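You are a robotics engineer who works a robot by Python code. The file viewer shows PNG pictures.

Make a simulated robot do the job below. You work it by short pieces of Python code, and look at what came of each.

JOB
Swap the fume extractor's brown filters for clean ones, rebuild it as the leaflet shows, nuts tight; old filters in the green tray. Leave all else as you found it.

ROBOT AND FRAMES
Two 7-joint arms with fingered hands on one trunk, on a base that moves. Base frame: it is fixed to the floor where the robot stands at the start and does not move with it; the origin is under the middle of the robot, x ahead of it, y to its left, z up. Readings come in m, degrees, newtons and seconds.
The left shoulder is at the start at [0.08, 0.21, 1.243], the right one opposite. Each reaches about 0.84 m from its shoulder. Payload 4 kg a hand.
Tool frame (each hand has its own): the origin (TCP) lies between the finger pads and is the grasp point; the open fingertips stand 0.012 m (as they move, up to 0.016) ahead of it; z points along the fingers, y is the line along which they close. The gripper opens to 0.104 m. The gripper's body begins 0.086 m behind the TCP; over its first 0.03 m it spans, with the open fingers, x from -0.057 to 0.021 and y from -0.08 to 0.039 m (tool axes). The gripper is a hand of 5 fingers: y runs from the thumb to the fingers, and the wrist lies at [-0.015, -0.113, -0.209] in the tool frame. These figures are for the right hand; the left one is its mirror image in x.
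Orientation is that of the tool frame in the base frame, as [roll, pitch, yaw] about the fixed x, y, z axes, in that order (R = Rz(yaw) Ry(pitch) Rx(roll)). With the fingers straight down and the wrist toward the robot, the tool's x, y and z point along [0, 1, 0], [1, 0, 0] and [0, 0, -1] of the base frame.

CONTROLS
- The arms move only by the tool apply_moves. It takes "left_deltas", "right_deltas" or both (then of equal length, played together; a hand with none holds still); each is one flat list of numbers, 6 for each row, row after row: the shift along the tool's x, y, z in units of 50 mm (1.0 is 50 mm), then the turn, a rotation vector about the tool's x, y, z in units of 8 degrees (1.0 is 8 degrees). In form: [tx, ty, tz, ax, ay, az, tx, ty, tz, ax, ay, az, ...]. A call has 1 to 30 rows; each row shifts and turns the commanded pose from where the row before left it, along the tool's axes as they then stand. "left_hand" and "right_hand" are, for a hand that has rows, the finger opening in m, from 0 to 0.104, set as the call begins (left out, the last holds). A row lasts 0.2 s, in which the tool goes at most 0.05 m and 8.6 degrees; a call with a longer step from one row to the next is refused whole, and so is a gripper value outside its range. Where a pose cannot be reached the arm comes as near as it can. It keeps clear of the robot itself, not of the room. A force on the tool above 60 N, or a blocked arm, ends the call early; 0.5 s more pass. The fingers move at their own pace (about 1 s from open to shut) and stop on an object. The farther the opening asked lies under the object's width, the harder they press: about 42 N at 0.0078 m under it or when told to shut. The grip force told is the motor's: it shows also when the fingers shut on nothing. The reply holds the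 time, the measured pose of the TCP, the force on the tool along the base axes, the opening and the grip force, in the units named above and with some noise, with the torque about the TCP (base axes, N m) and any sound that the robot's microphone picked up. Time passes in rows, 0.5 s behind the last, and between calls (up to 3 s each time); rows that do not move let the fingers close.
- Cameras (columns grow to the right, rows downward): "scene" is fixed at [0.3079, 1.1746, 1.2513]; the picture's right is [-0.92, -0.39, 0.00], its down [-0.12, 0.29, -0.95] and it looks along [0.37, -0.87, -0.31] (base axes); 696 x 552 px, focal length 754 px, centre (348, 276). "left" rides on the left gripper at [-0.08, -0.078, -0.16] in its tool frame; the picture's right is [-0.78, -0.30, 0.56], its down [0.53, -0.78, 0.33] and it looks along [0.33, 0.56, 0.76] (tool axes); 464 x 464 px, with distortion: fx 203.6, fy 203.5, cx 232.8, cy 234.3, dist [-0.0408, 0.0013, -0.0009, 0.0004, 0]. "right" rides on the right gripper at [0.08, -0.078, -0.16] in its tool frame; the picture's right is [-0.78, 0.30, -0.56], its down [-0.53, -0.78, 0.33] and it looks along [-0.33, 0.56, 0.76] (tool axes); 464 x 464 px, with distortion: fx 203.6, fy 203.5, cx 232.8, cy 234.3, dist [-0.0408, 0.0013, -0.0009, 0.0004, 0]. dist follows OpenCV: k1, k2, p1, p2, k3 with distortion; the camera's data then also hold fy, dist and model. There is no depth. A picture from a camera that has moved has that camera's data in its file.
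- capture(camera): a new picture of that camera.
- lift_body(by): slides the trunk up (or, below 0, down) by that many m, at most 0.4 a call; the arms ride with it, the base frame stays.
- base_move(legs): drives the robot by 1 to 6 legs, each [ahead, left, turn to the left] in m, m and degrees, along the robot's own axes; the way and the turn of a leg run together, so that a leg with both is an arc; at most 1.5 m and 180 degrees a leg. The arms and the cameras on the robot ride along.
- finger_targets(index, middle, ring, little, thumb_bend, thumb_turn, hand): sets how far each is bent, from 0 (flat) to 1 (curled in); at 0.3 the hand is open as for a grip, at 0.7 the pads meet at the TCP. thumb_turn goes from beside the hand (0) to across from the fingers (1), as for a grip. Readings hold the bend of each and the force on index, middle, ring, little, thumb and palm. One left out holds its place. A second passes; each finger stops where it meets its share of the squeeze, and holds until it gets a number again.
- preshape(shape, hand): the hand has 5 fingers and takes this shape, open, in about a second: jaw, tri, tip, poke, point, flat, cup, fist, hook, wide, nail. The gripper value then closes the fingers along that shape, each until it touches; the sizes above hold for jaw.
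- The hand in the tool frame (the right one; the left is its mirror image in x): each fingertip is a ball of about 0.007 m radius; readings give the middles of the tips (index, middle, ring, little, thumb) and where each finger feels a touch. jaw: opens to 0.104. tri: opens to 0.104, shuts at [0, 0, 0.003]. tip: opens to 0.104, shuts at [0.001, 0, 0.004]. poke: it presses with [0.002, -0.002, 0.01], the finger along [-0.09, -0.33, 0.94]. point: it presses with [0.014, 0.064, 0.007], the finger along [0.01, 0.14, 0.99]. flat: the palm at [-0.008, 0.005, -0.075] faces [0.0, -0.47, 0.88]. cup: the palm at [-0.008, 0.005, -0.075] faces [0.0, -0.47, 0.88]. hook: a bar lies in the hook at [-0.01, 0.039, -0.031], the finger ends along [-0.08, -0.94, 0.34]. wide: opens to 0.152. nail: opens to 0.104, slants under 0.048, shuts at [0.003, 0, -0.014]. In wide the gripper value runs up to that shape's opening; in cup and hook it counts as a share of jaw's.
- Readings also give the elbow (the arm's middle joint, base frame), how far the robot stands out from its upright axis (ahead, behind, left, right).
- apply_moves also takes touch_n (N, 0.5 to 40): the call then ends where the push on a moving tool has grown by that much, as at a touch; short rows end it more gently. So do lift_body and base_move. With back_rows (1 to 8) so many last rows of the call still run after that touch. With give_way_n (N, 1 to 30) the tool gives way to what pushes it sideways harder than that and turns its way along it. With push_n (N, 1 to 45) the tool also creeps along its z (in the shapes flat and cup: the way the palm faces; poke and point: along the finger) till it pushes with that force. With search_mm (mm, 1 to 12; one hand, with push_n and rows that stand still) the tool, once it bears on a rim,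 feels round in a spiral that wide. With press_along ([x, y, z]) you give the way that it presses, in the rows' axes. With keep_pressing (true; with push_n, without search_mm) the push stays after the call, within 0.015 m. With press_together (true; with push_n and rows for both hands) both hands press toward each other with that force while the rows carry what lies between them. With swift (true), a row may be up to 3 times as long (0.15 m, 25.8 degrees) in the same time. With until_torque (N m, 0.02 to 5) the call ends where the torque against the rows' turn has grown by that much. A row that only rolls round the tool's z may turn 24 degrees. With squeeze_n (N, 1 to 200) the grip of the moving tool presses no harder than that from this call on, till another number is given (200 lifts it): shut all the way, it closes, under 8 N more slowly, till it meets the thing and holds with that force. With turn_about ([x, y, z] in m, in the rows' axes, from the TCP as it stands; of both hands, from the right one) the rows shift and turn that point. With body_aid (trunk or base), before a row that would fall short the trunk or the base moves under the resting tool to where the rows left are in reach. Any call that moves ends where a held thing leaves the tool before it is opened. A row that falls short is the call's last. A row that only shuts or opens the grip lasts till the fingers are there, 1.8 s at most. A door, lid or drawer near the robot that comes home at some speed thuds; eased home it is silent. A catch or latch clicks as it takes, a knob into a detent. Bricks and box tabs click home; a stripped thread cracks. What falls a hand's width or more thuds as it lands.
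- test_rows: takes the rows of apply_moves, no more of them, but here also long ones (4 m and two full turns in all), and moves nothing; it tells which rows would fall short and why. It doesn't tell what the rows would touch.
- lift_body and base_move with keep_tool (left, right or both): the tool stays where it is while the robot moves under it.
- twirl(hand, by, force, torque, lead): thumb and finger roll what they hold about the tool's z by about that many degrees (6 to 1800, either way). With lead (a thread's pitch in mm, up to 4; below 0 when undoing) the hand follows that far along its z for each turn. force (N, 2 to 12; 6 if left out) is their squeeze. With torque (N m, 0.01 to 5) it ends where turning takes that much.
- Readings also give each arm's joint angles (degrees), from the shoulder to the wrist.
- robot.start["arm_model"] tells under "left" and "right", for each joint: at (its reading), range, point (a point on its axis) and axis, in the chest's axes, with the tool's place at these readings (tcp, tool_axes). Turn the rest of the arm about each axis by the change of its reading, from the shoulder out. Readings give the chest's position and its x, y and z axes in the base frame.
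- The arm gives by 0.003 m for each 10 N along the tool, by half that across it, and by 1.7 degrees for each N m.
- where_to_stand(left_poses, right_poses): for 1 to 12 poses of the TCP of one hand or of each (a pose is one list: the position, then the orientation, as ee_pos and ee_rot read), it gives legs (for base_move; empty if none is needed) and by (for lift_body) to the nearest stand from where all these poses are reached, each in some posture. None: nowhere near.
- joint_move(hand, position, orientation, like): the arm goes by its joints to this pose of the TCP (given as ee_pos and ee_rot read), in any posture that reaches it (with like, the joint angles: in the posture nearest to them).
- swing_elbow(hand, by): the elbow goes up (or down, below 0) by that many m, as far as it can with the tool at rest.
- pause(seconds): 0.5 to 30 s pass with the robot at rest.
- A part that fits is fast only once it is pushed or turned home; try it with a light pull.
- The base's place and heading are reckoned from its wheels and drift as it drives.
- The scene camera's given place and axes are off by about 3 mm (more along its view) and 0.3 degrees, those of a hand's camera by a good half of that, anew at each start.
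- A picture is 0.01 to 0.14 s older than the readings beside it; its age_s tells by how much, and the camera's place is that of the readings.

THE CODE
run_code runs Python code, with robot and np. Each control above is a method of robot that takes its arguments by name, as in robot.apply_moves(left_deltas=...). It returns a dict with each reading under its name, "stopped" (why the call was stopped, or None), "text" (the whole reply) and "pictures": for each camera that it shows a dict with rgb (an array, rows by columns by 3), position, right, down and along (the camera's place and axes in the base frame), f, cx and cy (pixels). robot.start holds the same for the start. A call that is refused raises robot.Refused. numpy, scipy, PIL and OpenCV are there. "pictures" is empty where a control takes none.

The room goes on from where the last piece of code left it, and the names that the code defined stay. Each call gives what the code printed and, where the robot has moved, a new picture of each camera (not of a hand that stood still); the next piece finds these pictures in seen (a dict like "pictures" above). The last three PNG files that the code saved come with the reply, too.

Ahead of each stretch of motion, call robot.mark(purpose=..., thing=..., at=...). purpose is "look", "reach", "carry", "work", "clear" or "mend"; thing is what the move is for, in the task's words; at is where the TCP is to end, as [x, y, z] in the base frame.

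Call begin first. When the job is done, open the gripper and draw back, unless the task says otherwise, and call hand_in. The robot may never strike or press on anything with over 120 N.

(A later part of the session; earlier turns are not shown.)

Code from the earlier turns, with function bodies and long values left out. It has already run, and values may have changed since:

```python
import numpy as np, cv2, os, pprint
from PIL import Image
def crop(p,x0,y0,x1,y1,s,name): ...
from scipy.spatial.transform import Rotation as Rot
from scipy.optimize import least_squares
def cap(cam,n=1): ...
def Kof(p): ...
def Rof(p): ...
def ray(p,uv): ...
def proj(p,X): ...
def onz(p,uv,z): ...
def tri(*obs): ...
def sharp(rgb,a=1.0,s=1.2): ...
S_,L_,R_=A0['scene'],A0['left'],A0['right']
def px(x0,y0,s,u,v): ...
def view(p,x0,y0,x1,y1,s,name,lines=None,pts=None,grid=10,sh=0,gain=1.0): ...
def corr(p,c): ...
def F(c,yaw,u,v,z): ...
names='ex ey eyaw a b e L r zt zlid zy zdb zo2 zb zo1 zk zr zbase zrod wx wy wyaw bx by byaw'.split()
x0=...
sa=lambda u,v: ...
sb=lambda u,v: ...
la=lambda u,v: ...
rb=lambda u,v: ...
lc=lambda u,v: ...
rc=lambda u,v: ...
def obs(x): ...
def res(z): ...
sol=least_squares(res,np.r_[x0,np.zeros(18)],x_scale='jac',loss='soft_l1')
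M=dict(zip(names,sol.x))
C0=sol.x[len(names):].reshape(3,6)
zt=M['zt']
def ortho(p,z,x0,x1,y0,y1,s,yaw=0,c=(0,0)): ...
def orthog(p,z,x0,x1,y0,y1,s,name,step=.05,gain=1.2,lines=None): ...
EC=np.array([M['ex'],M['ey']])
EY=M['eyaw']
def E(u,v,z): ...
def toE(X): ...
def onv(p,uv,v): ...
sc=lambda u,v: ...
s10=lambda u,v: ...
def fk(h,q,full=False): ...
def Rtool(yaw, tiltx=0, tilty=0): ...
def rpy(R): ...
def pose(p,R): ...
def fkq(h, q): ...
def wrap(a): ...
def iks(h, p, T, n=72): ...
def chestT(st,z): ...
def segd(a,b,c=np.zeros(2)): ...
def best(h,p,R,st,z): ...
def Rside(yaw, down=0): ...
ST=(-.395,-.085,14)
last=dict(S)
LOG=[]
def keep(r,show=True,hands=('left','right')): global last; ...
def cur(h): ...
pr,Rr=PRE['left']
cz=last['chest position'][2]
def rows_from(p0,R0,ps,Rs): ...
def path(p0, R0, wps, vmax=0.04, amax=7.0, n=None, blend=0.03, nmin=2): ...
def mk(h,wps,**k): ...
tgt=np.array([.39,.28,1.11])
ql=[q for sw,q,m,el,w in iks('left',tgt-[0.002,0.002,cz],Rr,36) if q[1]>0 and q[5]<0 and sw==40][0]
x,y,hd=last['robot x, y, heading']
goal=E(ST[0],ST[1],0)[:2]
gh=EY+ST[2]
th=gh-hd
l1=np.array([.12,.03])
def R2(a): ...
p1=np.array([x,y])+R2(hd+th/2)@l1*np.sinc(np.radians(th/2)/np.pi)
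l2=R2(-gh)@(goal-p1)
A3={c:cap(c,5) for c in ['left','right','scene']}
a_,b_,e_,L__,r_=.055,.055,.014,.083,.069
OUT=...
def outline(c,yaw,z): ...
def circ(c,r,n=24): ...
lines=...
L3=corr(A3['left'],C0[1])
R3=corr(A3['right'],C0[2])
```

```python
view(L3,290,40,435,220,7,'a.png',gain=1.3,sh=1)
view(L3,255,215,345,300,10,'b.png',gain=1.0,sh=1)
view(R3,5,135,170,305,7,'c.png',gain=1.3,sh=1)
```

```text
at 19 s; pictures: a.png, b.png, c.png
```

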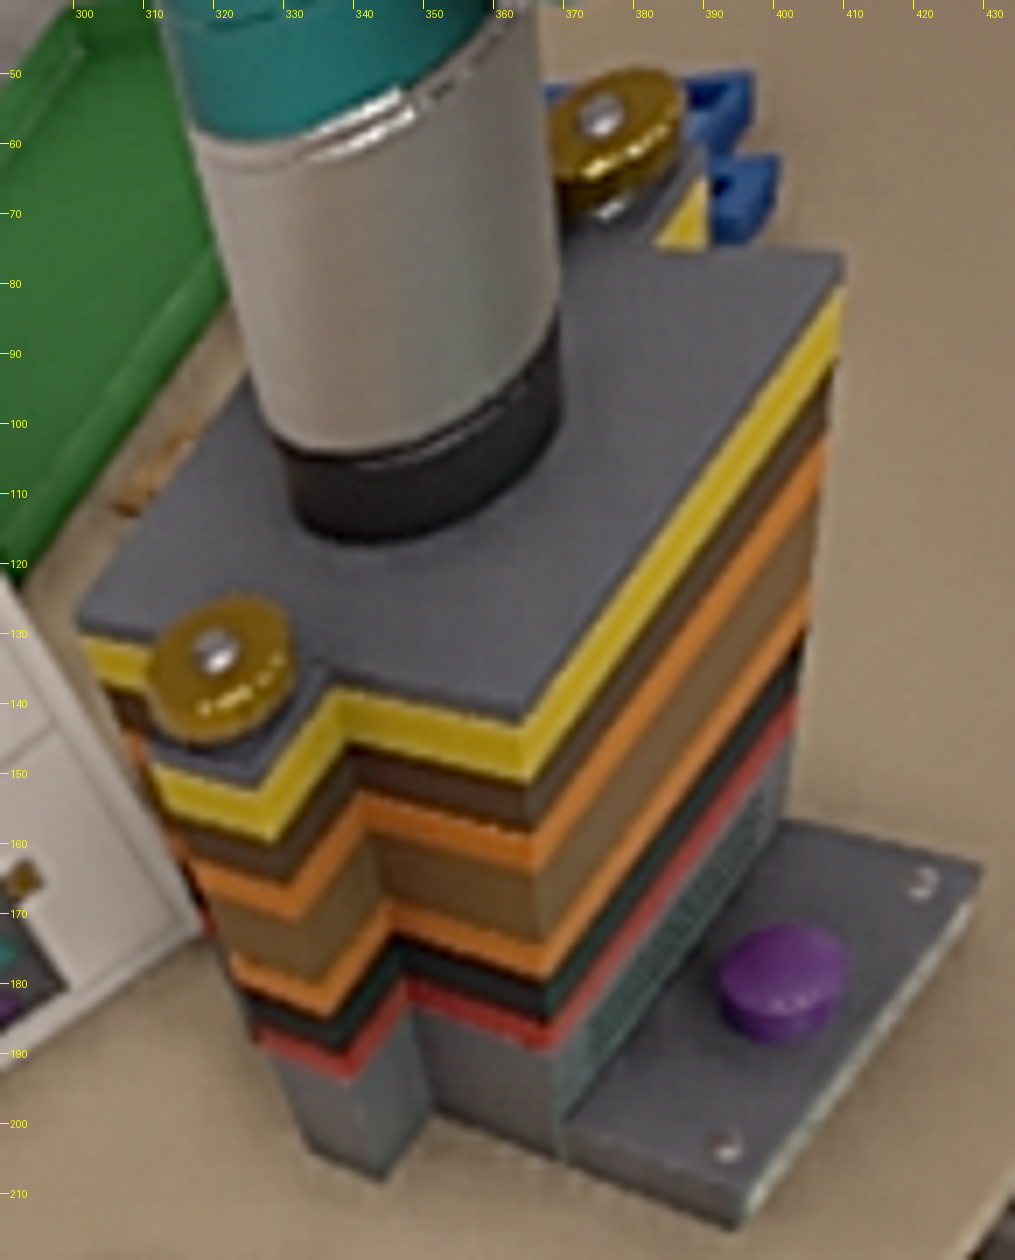

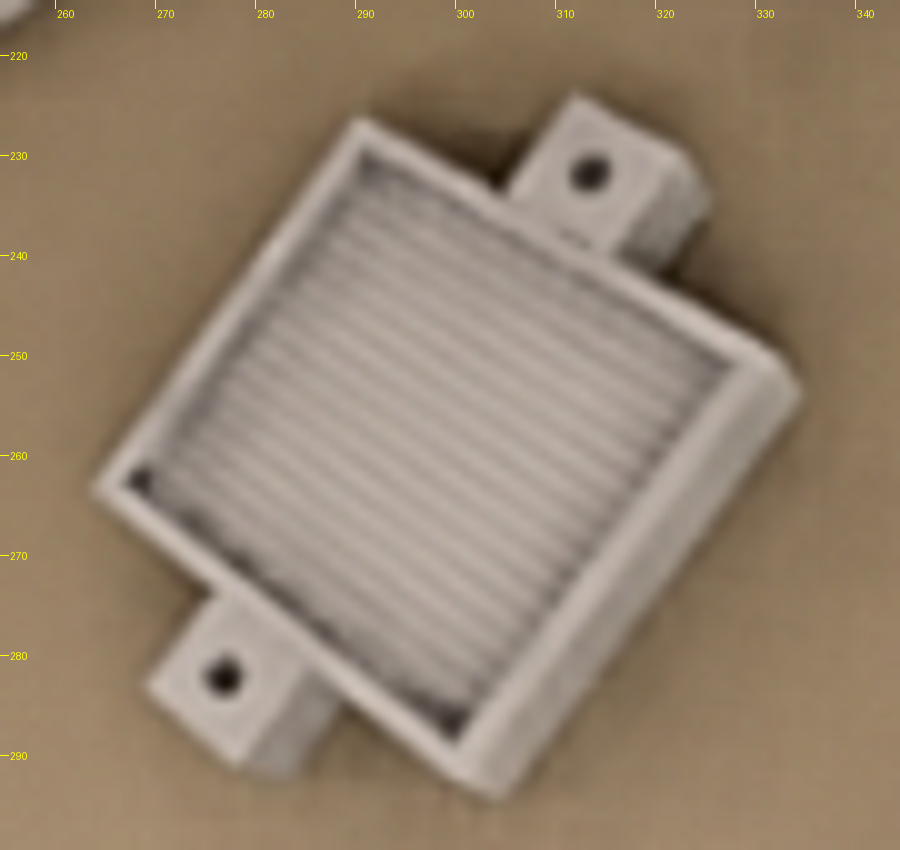

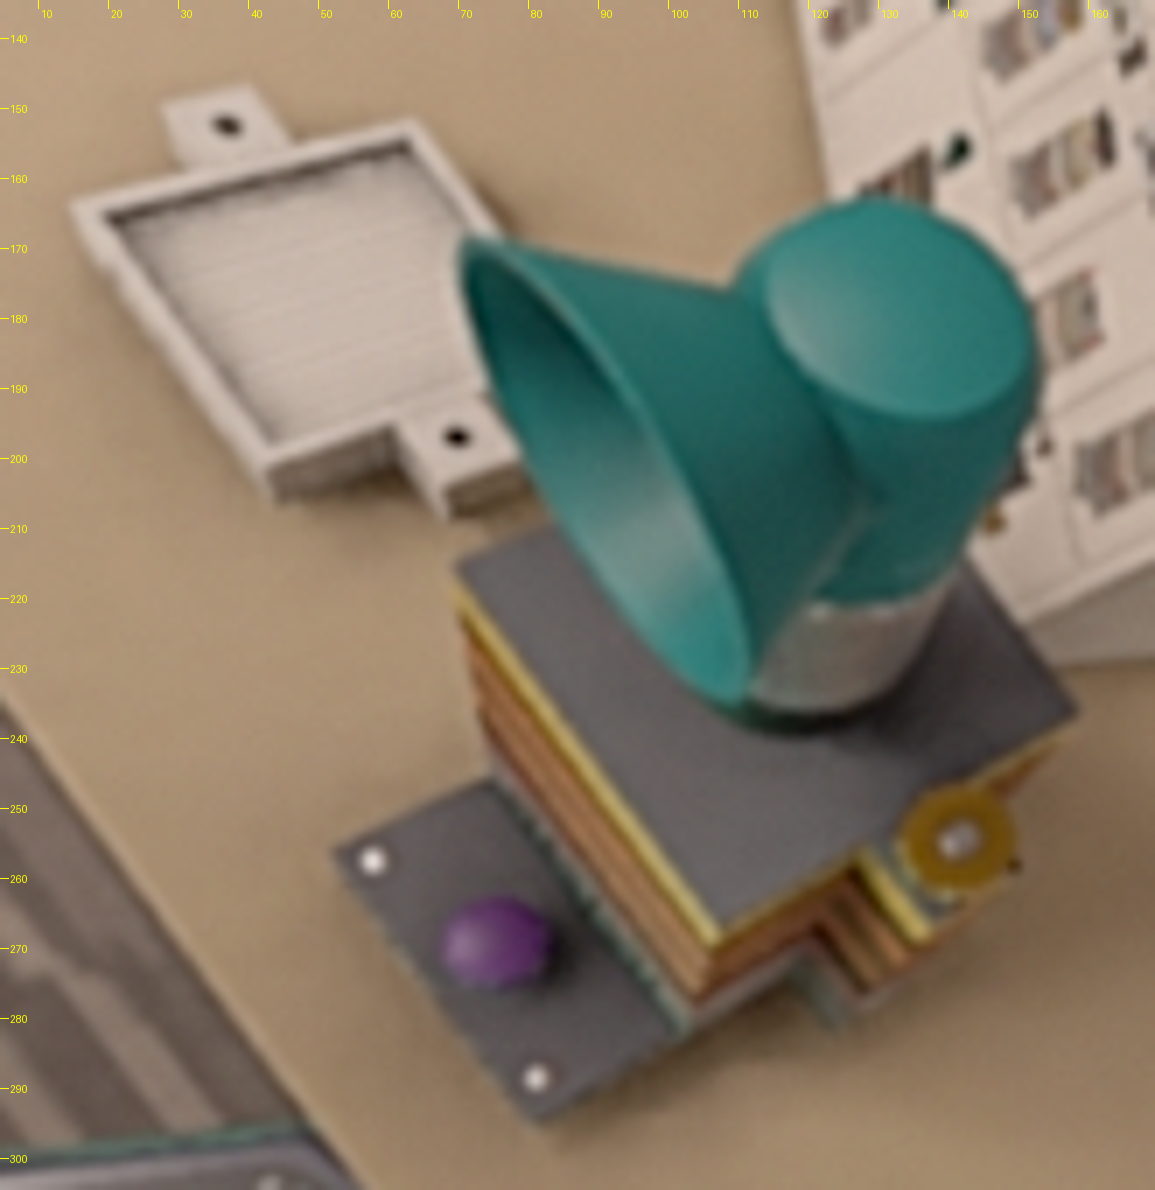

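```python
def planar(p,d):
    q=dict(p);R=Rot.from_euler('z',d[2]).as_matrix();c=np.array([.6,.32,0])
    q['position']=R@(np.array(p['position'])-c)+c+[d[0],d[1],0]
    for k in ['right','down','along']: q[k]=R@np.array(p[k])
    return q
l3=lambda u,v:px(290,40,7,u,v); l3b=lambda u,v:px(255,215,10,u,v); r3=lambda u,v:px(5,135,7,u,v); r3c=lambda u,v:px(175,200,8,u,v)
def obs3(x):
    d=dict(zip(names,x)); a,b,e,L,r=[d[k] for k in 'a b e L r'.split()]
    E=lambda u,v,z:F((d['ex'],d['ey']),d['eyaw'],u,v,d[z] if isinstance(z,str) else z)
    W=lambda u,v,z:F((d['wx'],d['wy']),d['wyaw'],u,v,z)
    B=lambda u,v,z:F((d['bx'],d['by']),d['byaw'],u,v,z)
    zw=d['zt']+d['zb']-d['zo1']; zB=d['zt']+d['zdb']-d['zo2']; zt=d['zt']
    return [(3,E(0,r,'zrod'),l3(215,651)),(3,E(0,-r,'zrod'),l3(600,116)),(3,E(a,b,'zlid'),l3(74,618)),(3,E(-a,-b,'zlid'),l3(845,256)),(3,E(-a,b,'zy'),l3(522,727)),(3,E(-a,b,'zdb'),l3(527,783)),
      (3,E(-e,L,'zy'),l3(259,791)),(3,E(-e,L,'zdb'),l3(273,842)),(3,E(-a,b,'zk'),l3(545,980)),(3,E(-e,L,'zk'),l3(330,1016)),(3,E(-e,L,'zt'),l3(383,1185)),(3,E(-e,L,'zbase'),l3(350,1079)),(3,E(-a,b,'zbase'),l3(550,1050)),
      (3,W(0,-r,zw),l3b(590,173)),(3,W(0,r,zw),l3b(225,677)),(3,W(a,-b,zw),l3b(358,113)),(3,W(a,b,zw),l3b(88,488)),(3,W(e,-L,zw),l3b(578,89)),(3,W(e,L,zw),l3b(143,686)),(3,W(-a,-b,zt),l3b(806,393)),
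      (4,W(0,r,zw),r3(228,125)),(4,W(0,-r,zw),r3(457,437)),(4,W(-a,b,zw),r3(67,203)),(4,W(a,b,zw),r3(414,117)),(4,E(-a,b,'zlid'),r3(453,567)),(4,E(a,-b,'zlid'),r3(1081,712)),(4,E(0,-r,'zrod'),r3(960,839)),(4,E(-a,-b,'zy'),r3(718,938)),
      (4,B(0,r,zB),r3c(215,930)),(4,B(0,-r,zB),r3c(434,684)),(4,B(a,-b,zB),r3c(330,606)),(4,B(-a,-b,zB),r3c(489,806))]
def cams(z):
    c=z[len(names):len(names)+18].reshape(3,6);d=z[len(names)+18:len(names)+21]
    return [planar(corr(p,ci),d) for p,ci in zip([S_,L_,R_],c)]+[corr(A3['left'],c[1]),corr(A3['right'],c[2])]
def res(z):
    x=z[:len(names)];c=z[len(names):len(names)+18].reshape(3,6);ps=cams(z)
    r=[(proj(ps[i],X)[0]-uv)/(0.35 if i==0 else 0.45) for i,X,uv in obs(x)+obs3(x)]
    pr=c/np.array([[.003,.003,.005]+[np.radians(.3)]*3,[.0017]*3+[np.radians(.2)]*3,[.0017]*3+[np.radians(.2)]*3])
    return np.concatenate([np.ravel(r),pr.ravel()])
sol2=least_squares(res,np.r_[sol.x,0,0,0],x_scale='jac',loss='soft_l1')
M2=dict(zip(names,sol2.x));C1=sol2.x[len(names):len(names)+18].reshape(3,6);DR=sol2.x[-3:]
sd=np.sqrt(np.diag(np.linalg.inv(sol2.jac.T@sol2.jac)))
for k,v,s in zip(names,sol2.x,sd):print(k,round(v,4),round(s,4))
print(C1*np.array([1e3]*3+[57.3]*3),DR*[1e3,1e3,57.3]); print(np.abs(sol2.fun).max(),np.sqrt(np.mean(sol2.fun**2)))
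print(sol2.fun[2*len(obs(x0)):-18].reshape(-1,2).round(1).T)
```

```text
ex 0.5957 0.0008
ey 0.3192 0.0011
eyaw 12.9118 0.1708
a 0.0547 0.0003
b 0.0547 0.0003
e 0.0139 0.0001
L 0.0827 0.0004
r 0.069 0.0004
zt 0.8002 0.0029
zlid 1.0062 0.0019
zy 0.999 0.0019
zdb 0.9822 0.002
zo2 0.9633 0.0021
zb 0.9505 0.0021
zo1 0.9192 0.0023
zk 0.9067 0.0023
zr 0.8816 0.0025
zbase 0.8693 0.0025
zrod 1.0239 0.0019
wx 0.5401 0.0008
wy 0.5493 0.0009
wyaw 14.0154 0.165
bx 0.8197 0.0019
by 0.0713 0.0023
byaw 104.8329 0.3947
[[-0.1091 -0.1039  8.2007 -0.0311 -0.2317  0.0406]
 [ 0.8815  0.3587 -0.852   0.1906 -0.1859  0.1239]
 [-0.1142  1.143  -0.6715  0.3161 -0.0118  0.05  ]] [-4.7598 -1.6065  0.1637]
2.790326021929884 0.6268037903786506
[[-0.  -0.2 -0.5 -0.3  0.2  0.2 -0.   0.3  0.1 -0.3 -0.2  0.1  0.6  0.1 -0.1  0.3  0.9 -0.9  0.4 -1.2 -0.1  0.4  0.3  0.3 -0.5  0.4  0.3 -0.3 -0.7
  -0.3  1.1  0.2]
 [-0.4  0.4 -1.  -1.   0.3 -0.3  1.  -0.2 -0.7 -0.4  0.1  1.1  0.9  0.1 -0.2  0.7  0.   1.3  0.1  0.2  0.1  0.4 -0.1  0.5 -0.3  0.9  0.4 -0.9 -0.4
   0.1 -0.2  0.2]]
at 19 s; pictures: none, as the robot has not moved
```

```python
M=M2;EC=np.array([M['ex'],M['ey']]);EY=M['eyaw'];zt=M['zt']
CC={'left':C1[1],'right':C1[2]}
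def fix(cam,p): return planar(corr(p,C1[0]),DR) if cam=='scene' else corr(p,CC[cam])
def capf(cam,n=4):
    raw=cap(cam,n);q=fix(cam,raw);q['raw']=raw;return q
robot.mark(purpose='reach',thing='the right nut',at=list(E(0,-.069,1.021)))
keep(robot.preshape(shape='tip',hand='right'),hands=['right'])
print(np.array(last['right_fingertips']),last['right_bend'])
rows=mk('right',[(E(-.008,-.125,1.10),Rtool(25)),(E(0,-.085,1.05),Rtool(25))])
print(len(rows)/6,robot.test_rows(right_deltas=rows)['text'])
```

```text
t 20.0 stopped: None
  right E [-0.0141 -0.1465  1.251 ] rot [-179.8, 0.1, 128.2] F [-0.5, -0.5, -0.2] T [0.01, 0.02, 0.02] w 0.0978 g 0.1
     q [59.6, 75.0, -73.7, 141.3, 58.7, -95.7, 60.7] elbow [-0.0696 -0.4851  1.3485] ff [0.0, 0.0, 0.0, 0.1, 0.1, 0.1]
[[ 0.0004  0.0583  0.0026]
 [-0.0088 -0.0041 -0.046 ]
 [-0.025  -0.0064 -0.0486]
 [-0.0371 -0.0096 -0.0551]
 [-0.0002 -0.0589  0.0026]] [0.31, 0.92, 0.92, 0.93, 0.33, 0.97]
8.0 every row is in reach
right fingertips at the last pose, as now bent (base frame): [[0.661, 0.272, 1.047], [0.618, 0.227, 1.096], [0.624, 0.212, 1.104], [0.63, 0.202, 1.109], [0.568, 0.2, 1.047]]
at 21 s; pictures: scene, right
```

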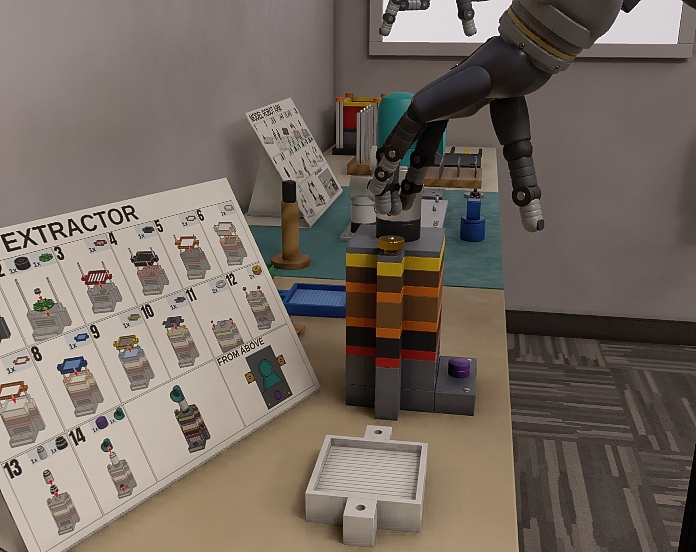

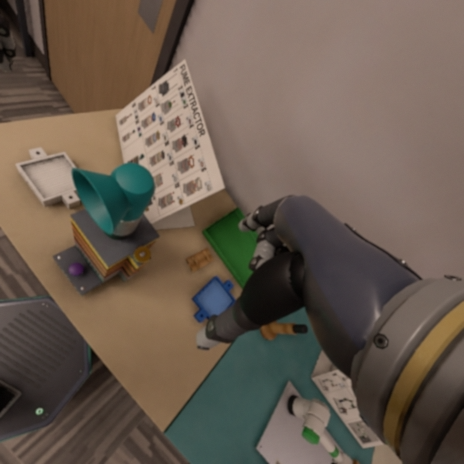

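```python
rows=mk('right',[(E(-.008,-.115,1.12),Rtool(25)),(E(0,-.077,1.052),Rtool(25))],vmax=.035)
keep(robot.apply_moves(right_deltas=rows,right_hand=.046),hands=['right'])
print(np.array(last['right_fingertips']))
B1={c:capf(c) for c in ['right','left']}
def tips(h):
    p,R=cur(h);return p+np.array(last[h+'_fingertips'])@R.T
ln=lambda:[outline(EC,EY,M['zlid']),circ(E(0,.069,1.022),.015),circ(E(0,-.069,1.022),.015)]
view(B1['right'],120,150,320,350,5,'a.png',lines=ln(),pts=tips('right'),gain=1.3,sh=1)
view(B1['left'],280,0,440,160,6,'b.png',lines=ln(),pts=tips('right'),gain=1.3,sh=1)
```

```text
t 24.7 stopped: None
  right E [-0.0008 -0.0776  1.0516] rot [-179.7, 0.2, 128.2] F [0.6, 0.9, 0.6] T [-0.02, -0.02, 0.03] w 0.0451 g 0.0
     q [55.1, 52.1, -118.8, 119.3, 9.4, -73.3, 69.8] elbow [-0.0903 -0.4393  1.2555] ff [0.0, 0.1, 0.0, 0.0, 0.1, 0.0]
  > right joints allow a turn about the tool's z of: [50.0, -60.0]
[[ 0.      0.0293  0.0038]
 [-0.0093 -0.0039 -0.0471]
 [-0.0252 -0.0072 -0.0554]
 [-0.0363 -0.0081 -0.062 ]
 [ 0.0002 -0.0306  0.0032]]
at 25 s; pictures: scene, right, a.png, b.png
```

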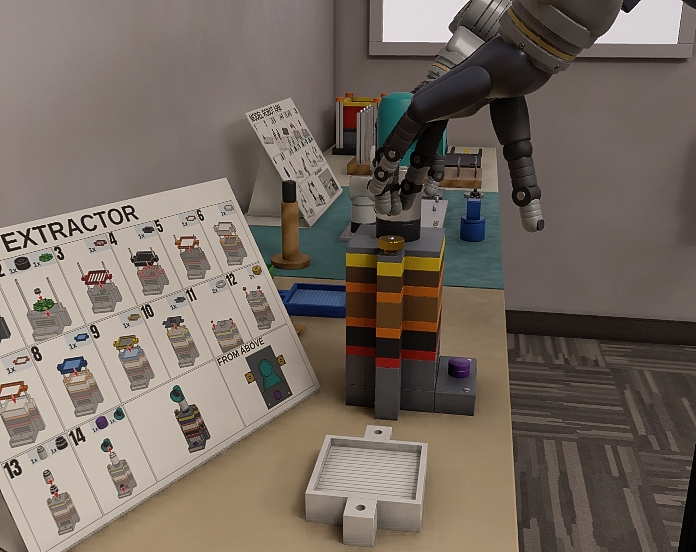

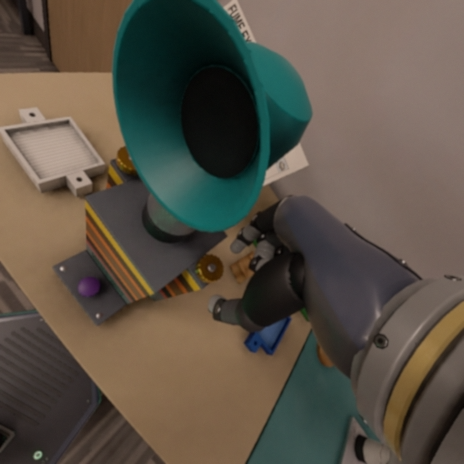

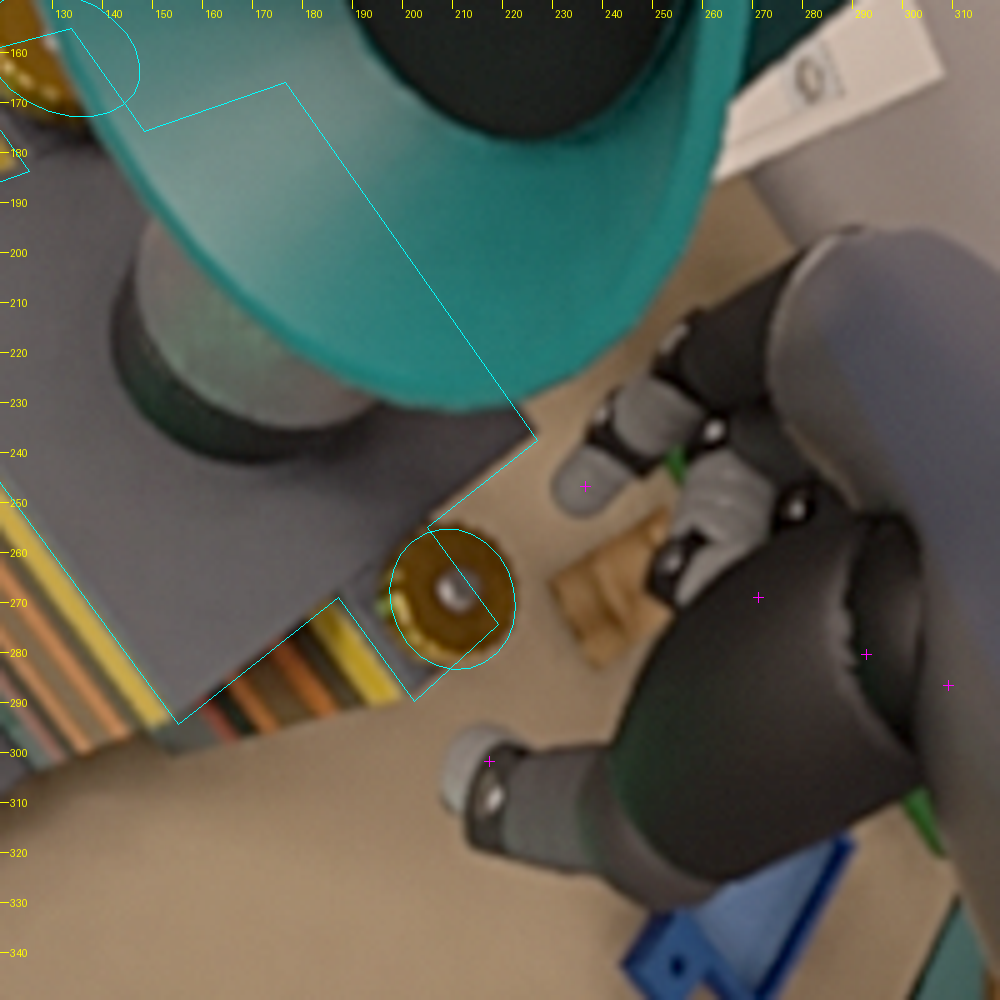

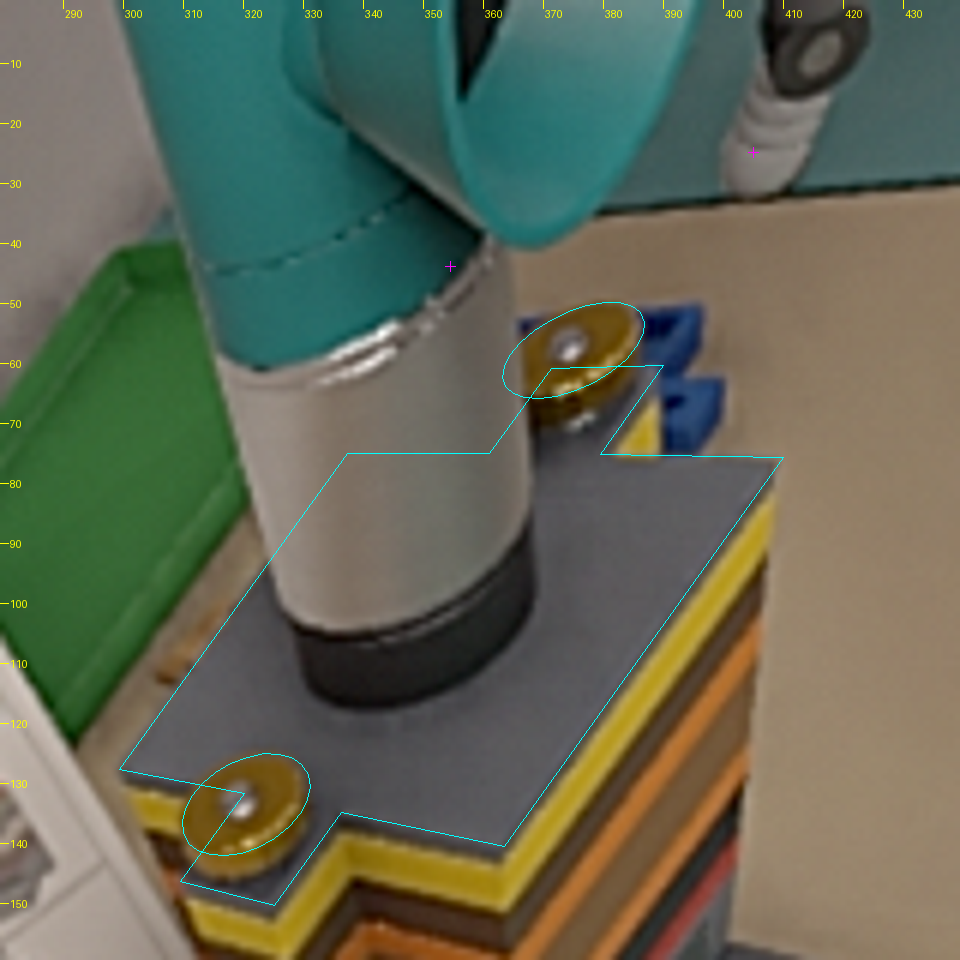

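```python
p=B1['right']
for z in (1.022,1.024,1.026): print(z,toE(onz(p,px(120,150,5,457,591),z)),toE(onz(p,px(120,150,5,874*0+537,435),z-.0177)),toE(onz(p,px(120,150,5,172,712),z-.0177)))
X,e=tri((p,px(120,150,5,457,591)),(fix('right',A3['right']),r3(960,839)),(fix('left',A3['left']),l3(600,116)));print(toE(X),e)
NR=E(0.0007,-.0685,1.0215)
rows=mk('right',[(E(0.0007,-.0695,1.036),Rtool(25)),(NR,Rtool(25))],vmax=.012,blend=.006)
keep(robot.apply_moves(right_deltas=rows,touch_n=4),hands=['right'])
B2={c:capf(c) for c in ['right','left','scene']}
view(B2['right'],150,190,310,350,6,'a.png',lines=ln(),pts=tips('right'),gain=1.3,sh=1)
view(B2['left'],320,0,440,110,8,'b.png',lines=ln(),pts=tips('right'),gain=1.3,sh=1)
```

```text
1.022 [ 0.0014 -0.0681  1.022 ] [ 0.0574 -0.0539  1.0043] [-0.0541 -0.0526  1.0043]
1.024 [ 0.0002 -0.0678  1.024 ] [ 0.0558 -0.0538  1.0063] [-0.0546 -0.0524  1.0063]
1.026 [-0.0009 -0.0675  1.026 ] [ 0.0542 -0.0536  1.0083] [-0.0551 -0.0523  1.0083]
[-0.0003 -0.0683  1.0246] [0.556  0.2329 0.2192]
t 26.5 stopped: None
  right E [ 0.0019 -0.068   1.0209] rot [179.6, -0.4, 127.7] F [0.3, -0.4, -0.7] T [0.03, 0.02, 0.01] w 0.0451 g 0.1
     q [54.6, 48.8, -121.5, 114.0, 4.7, -69.7, 71.8] elbow [-0.0963 -0.4298  1.242 ] ff [0.0, 0.0, 0.0, 0.1, 0.0, 0.0]
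  > right joints allow a turn about the tool's z of: [60.0, -70.0]
at 27 s; pictures: scene, right, a.png, b.png
```

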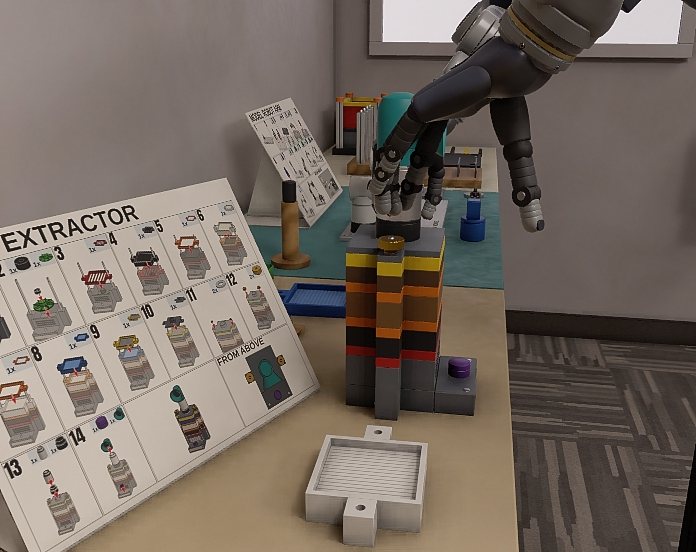

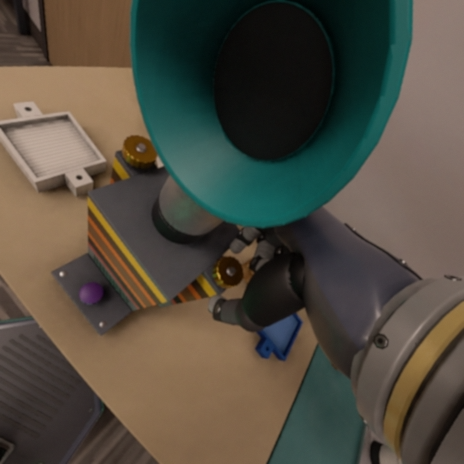

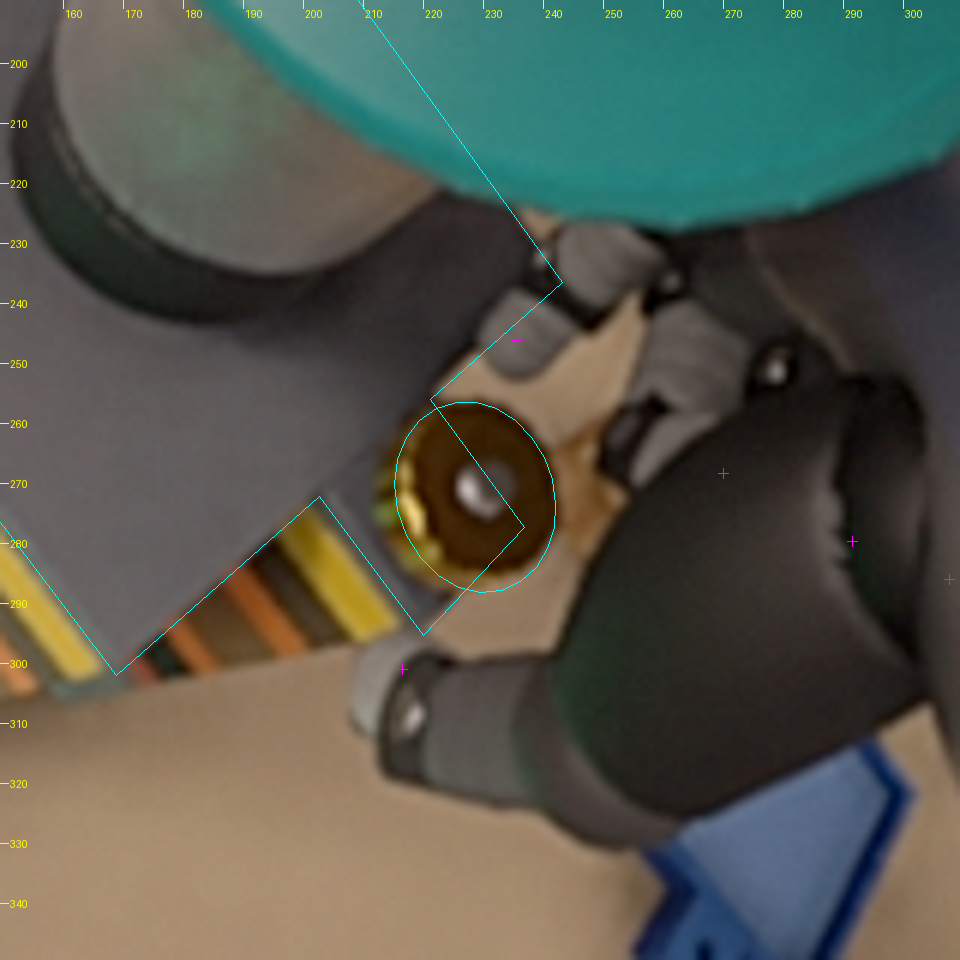

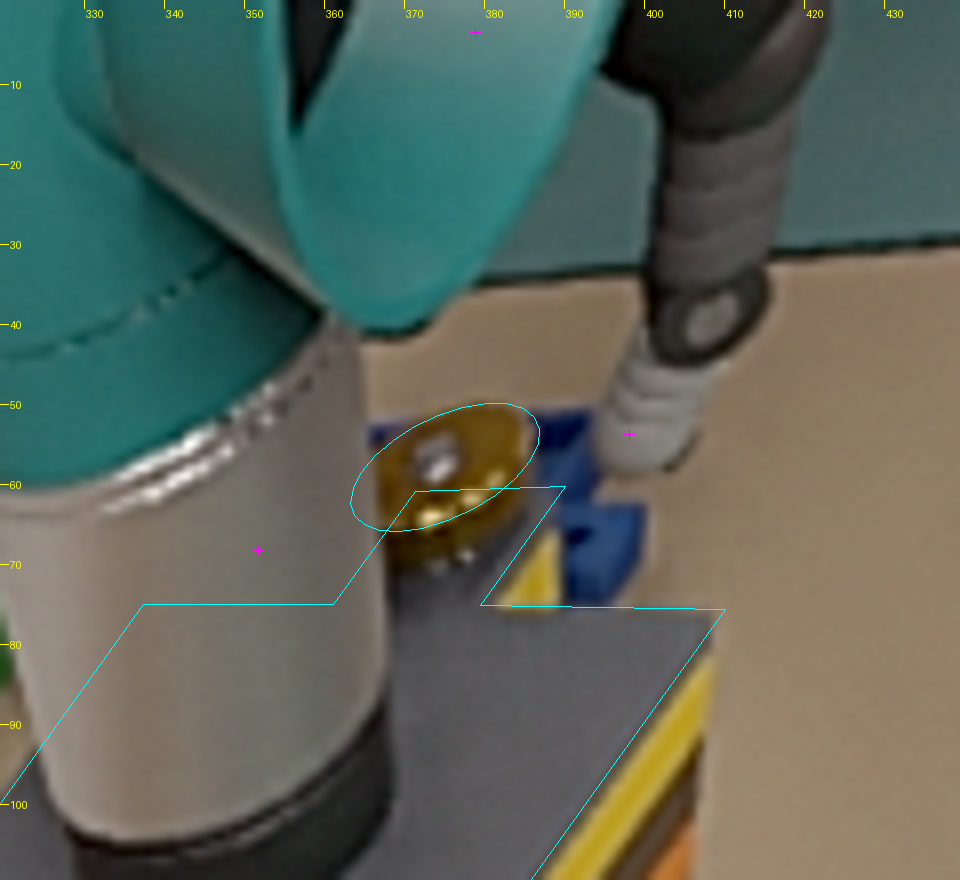

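```python
robot.mark(purpose='work',thing='undo the right nut',at=list(NR))
r=robot.twirl(hand='right',by=-12,force=10);keep(r,hands=['right'])
print(r['text'])
```

```text
t 32.4 stopped: None
  right E [ 0.0021 -0.0686  1.0206] rot [179.6, -0.4, 127.7] F [0.2, -0.5, -0.5] T [0.02, 0.02, -0.02] w 0.0343 g 0.0
     q [54.7, 48.9, -121.7, 114.0, 4.7, -69.6, 71.8] elbow [-0.0937 -0.4303  1.2429] ff [0.0, 0.1, 0.0, 0.0, 0.0, 0.0]
  > fingers rolled: -10.0
  > strokes: 1
time_s: 32.4
left_ee_pos: [0.454, 0.5785, 1.1102]
left_ee_rot: [179.8, -0.1, 78.3]
left_contact_force: [0.1, -0.5, 0.3]
left_mean force: [0.17, 0.04, 0.09]
left_ft_torque: [-0.05, -0.02, -0.01]
left_gripper_width: 0.1037
left_grasp_force: 0.0
left_shape: jaw
left_bend: [0.3, 0.3, 0.3, 0.3, 0.3, 0.97]
left_finger forces: [0.0, 0.0, 0.0, 0.0, 0.0, 0.1]
left_fingertips: [[-0.0059, 0.0579, 0.0031], [0.0113, 0.058, 0.0041], [0.0284, 0.0608, -0.0003], [0.042, 0.0567, -0.0189], [0.0002, -0.0589, 0.002]]
left_joint angles: [96.9, 35.0, -81.5, 113.2, 60.3, -83.4, -35.2]
left_elbow: [0.1, 0.5043, 1.1852]
right_ee_pos: [0.6131, 0.2528, 1.0206]
right_ee_rot: [179.6, -0.4, 127.7]
right_contact_force: [0.2, -0.5, -0.5]
right_mean force: [1.18, 0.84, -0.19]
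right_ft_torque: [0.02, 0.02, -0.02]
right_gripper_width: 0.0343
right_grasp_force: 0.0
right_shape: tip
right_bend: [0.57, 0.96, 0.98, 0.99, 0.56, 1.0]
right_finger forces: [0.0, 0.1, 0.0, 0.0, 0.0, 0.0]
right_fingertips: [[0.0004, 0.0226, 0.0035], [-0.0081, -0.0032, -0.052], [-0.0234, -0.0061, -0.0593], [-0.036, -0.0072, -0.0642], [-0.0009, -0.0246, 0.0035]]
right_joint angles: [54.7, 48.9, -121.7, 114.0, 4.7, -69.6, 71.8]
right_elbow: [0.6005, -0.1212, 1.2429]
trunk travel left (down, up): [-0.808, 0.032]
robot x, y, heading: [0.2345, 0.1494, 26.9]
stands out: [0.472, 0.27, 0.446, 0.476]
chest position: [0.2369, 0.1519, 1.4318]
chest axes: [[0.8898, 0.4564, -0.0017], [-0.4564, 0.8898, -0.0004], [0.0013, 0.0011, 1.0]]
fingers rolled: -10.0
strokes: 1
at 32 s; pictures: scene, right
```

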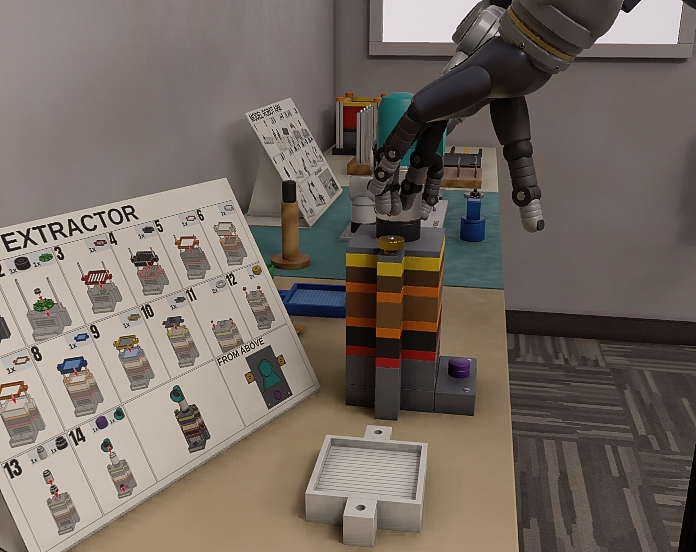

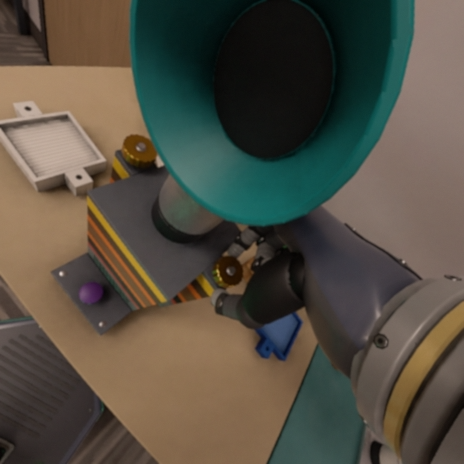

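```python
B3={c:capf(c) for c in ['right','left','scene']}
def side(ps,box,s,name,gain=1.4,sh=1):
    ims=[]
    for p in ps:
        view(p,*box,s,'_t.png',gain=gain,sh=sh);ims.append(np.array(Image.open('_t.png')))
    os.remove('_t.png');Image.fromarray(np.hstack(ims)).save(name)
side([B2['right'],B3['right']],(200,240,260,310),10,'a.png')
side([B2['left'],B3['left']],(355,35,410,85),11,'b.png')
```

```text
at 32 s; pictures: a.png, b.png
```

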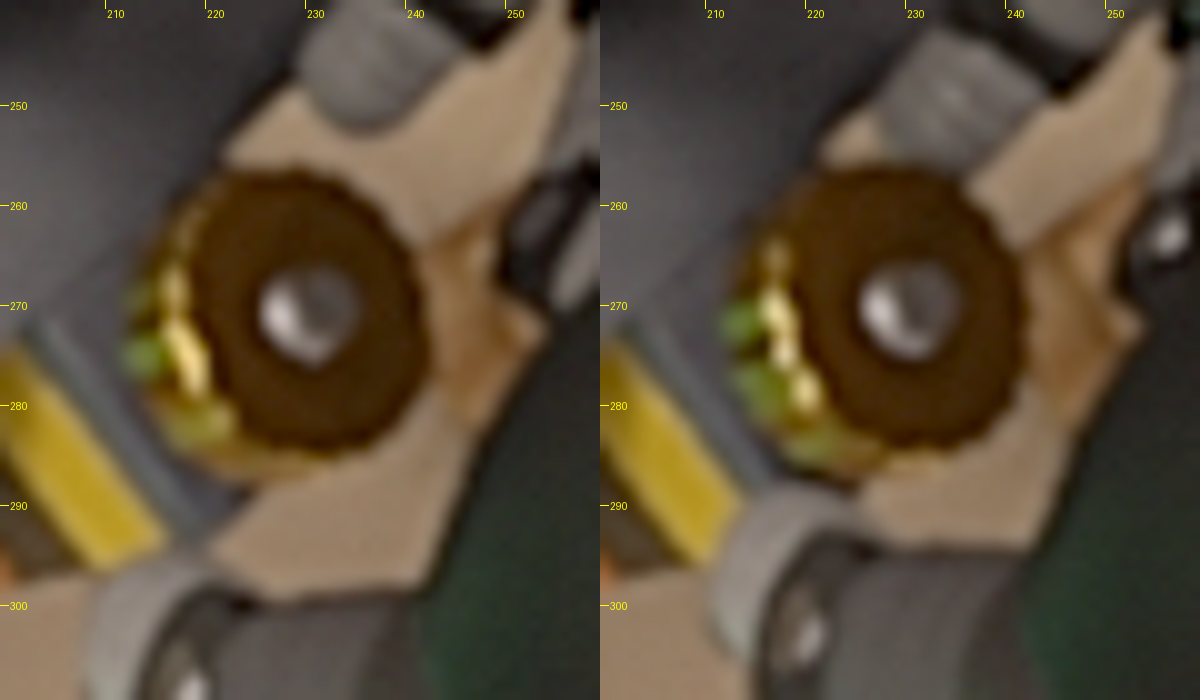

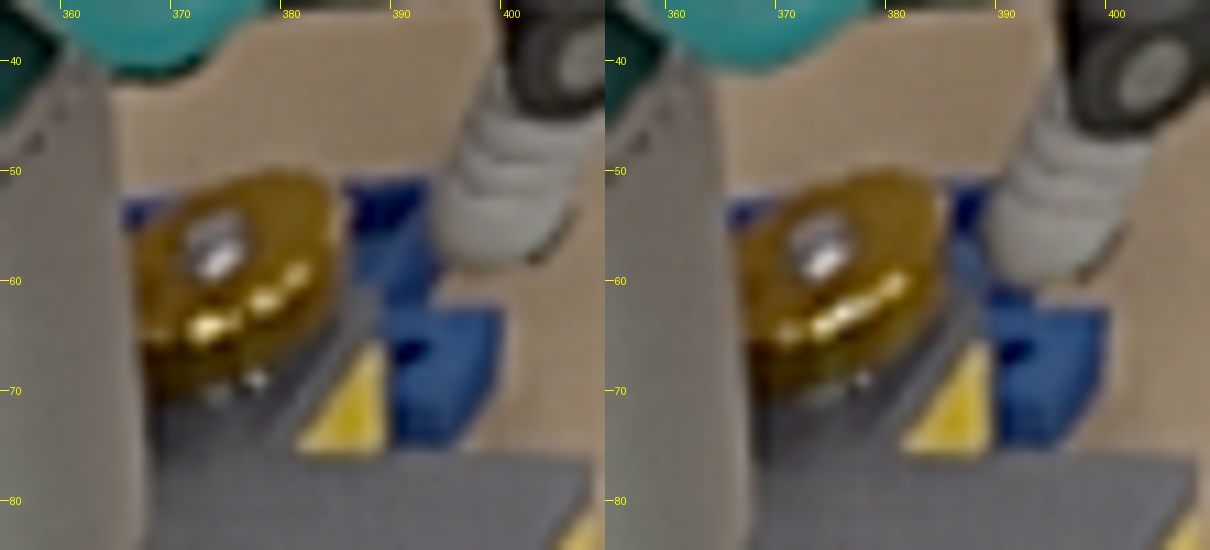

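```python
r=robot.twirl(hand='right',by=-360,force=8,lead=-1.5);keep(r,hands=['right'])
B4={c:capf(c) for c in ['right','left','scene']}
side([B3['right'],B4['right']],(200,240,260,310),10,'a.png')
side([B3['left'],B4['left']],(355,35,410,85),11,'b.png')
```

```text
t 75.5 stopped: it has come off its thread and is still held
  right E [ 0.0031 -0.0666  1.0226] rot [-179.4, 0.1, 117.9] F [1.8, 0.9, -0.1] T [0.01, 0.0, 0.0] w 0.0244 g 8.3
     q [61.1, 32.2, -116.6, 112.9, -3.7, -79.4, 63.6] elbow [-0.16   -0.4032  1.1855] ff [8.8, 0.1, 0.0, 0.0, 7.1, 0.0]
  > heard: pop
  > fingers rolled: -230.0
  > strokes: 5
  > stopped: it has come off its thread and is still held
at 76 s; pictures: scene, right, a.png, b.png
```

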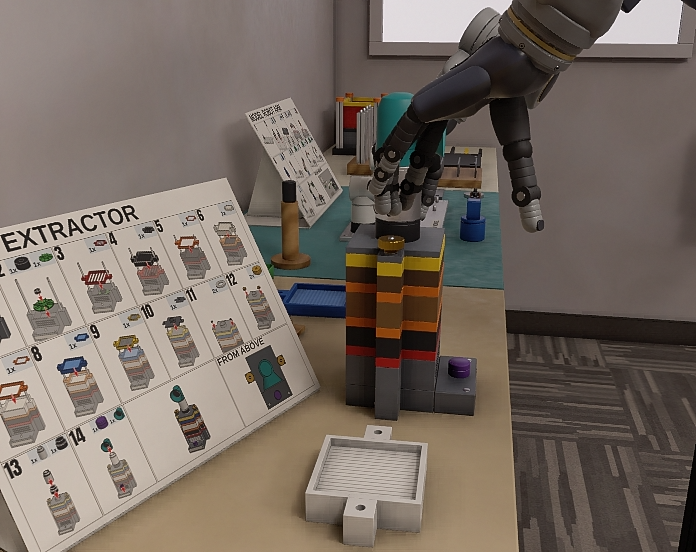

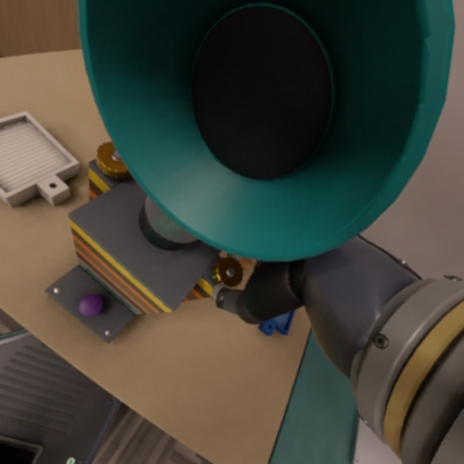

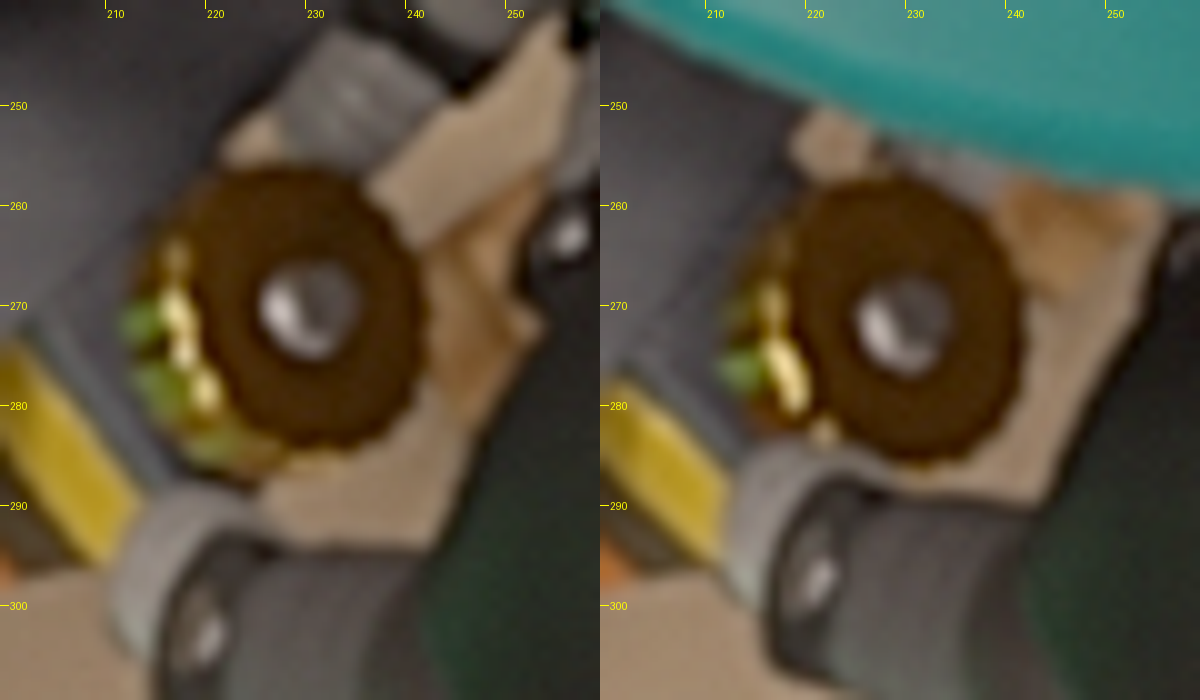

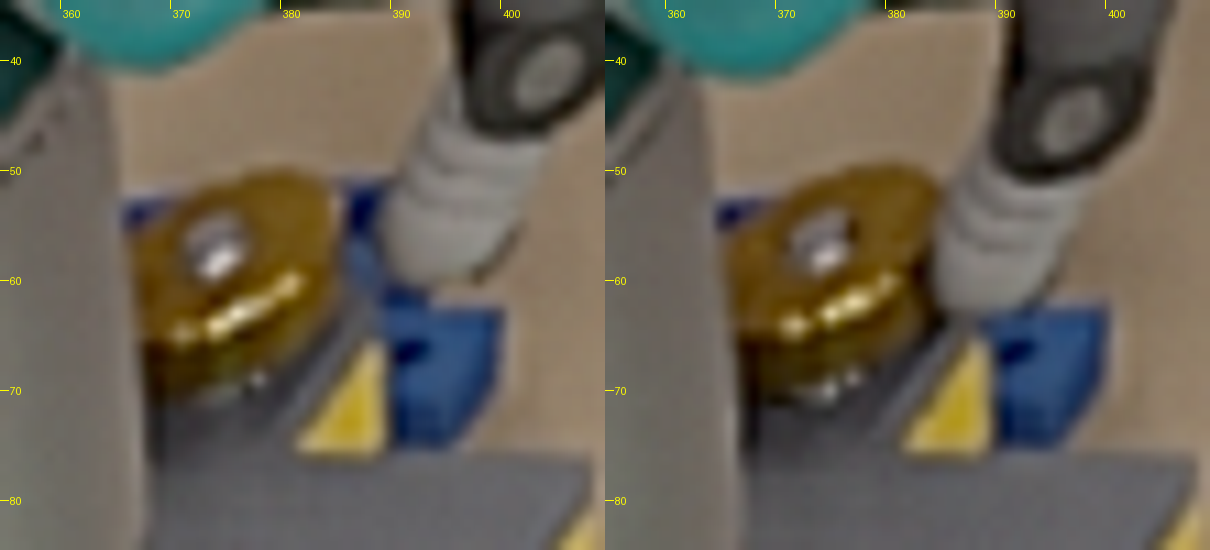

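```python
print(np.array(last['right_fingertips']));print([toE(t) for t in tips('right')[[0,4]]])
print([l for l in LOG[-1].split('\n') if 'touch' in l or 'mean' in l])
NR_held=cur('right')
robot.mark(purpose='carry',thing='the right nut',at=list(E(.06,-.15,.815)))
p,R=cur('right')
rows=mk('right',[(p+[0,0,.026],R)],vmax=.007)
keep(robot.apply_moves(right_deltas=rows,touch_n=6),hands=['right'])
B5={c:capf(c) for c in ['right','left','scene']}
side([B4['right'],B5['right']],(180,235,260,320),7,'a.png')
side([B4['left'],B5['left']],(350,10,420,85),9,'b.png')
```

```text
[[ 0.0001  0.0179  0.0039]
 [-0.0082 -0.0024 -0.0588]
 [-0.0252 -0.0045 -0.0645]
 [-0.0371 -0.0061 -0.07  ]
 [ 0.0006 -0.0209  0.0027]]
[array([ 0.0203, -0.0618,  1.0185]), array([-0.0173, -0.0714,  1.0201])]
['right_touch: [[0.0007, 0.0143, 0.0039], -, -, -, [0.0008, -0.0158, 0.0026]]']
t 76.6 stopped: stopped in row 3 (right hand): the force on the tool changed by as much as was asked; the commanded pose now lies on the row's line, as far along as the tool got
  right E [-0.0013 -0.0674  1.0227] rot [-179.1, 0.1, 117.9] F [-4.8, -5.5, 0.6] T [0.03, -0.05, -0.06] w 0.0234 g 42.2
     q [61.1, 32.1, -116.8, 112.8, -3.7, -79.4, 63.6] elbow [-0.16   -0.4032  1.1855] ff [30.0, 0.0, 0.1, 0.0, 36.5, 0.0]
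  > right joints allow a turn about the tool's z of: [50.0, -60.0]
  > stopped in row 3 (right hand): the force on the tool changed by as much as was asked; the commanded pose now lies on the row's line, as far along as the tool got
at 77 s; pictures: scene, right, a.png, b.png
```

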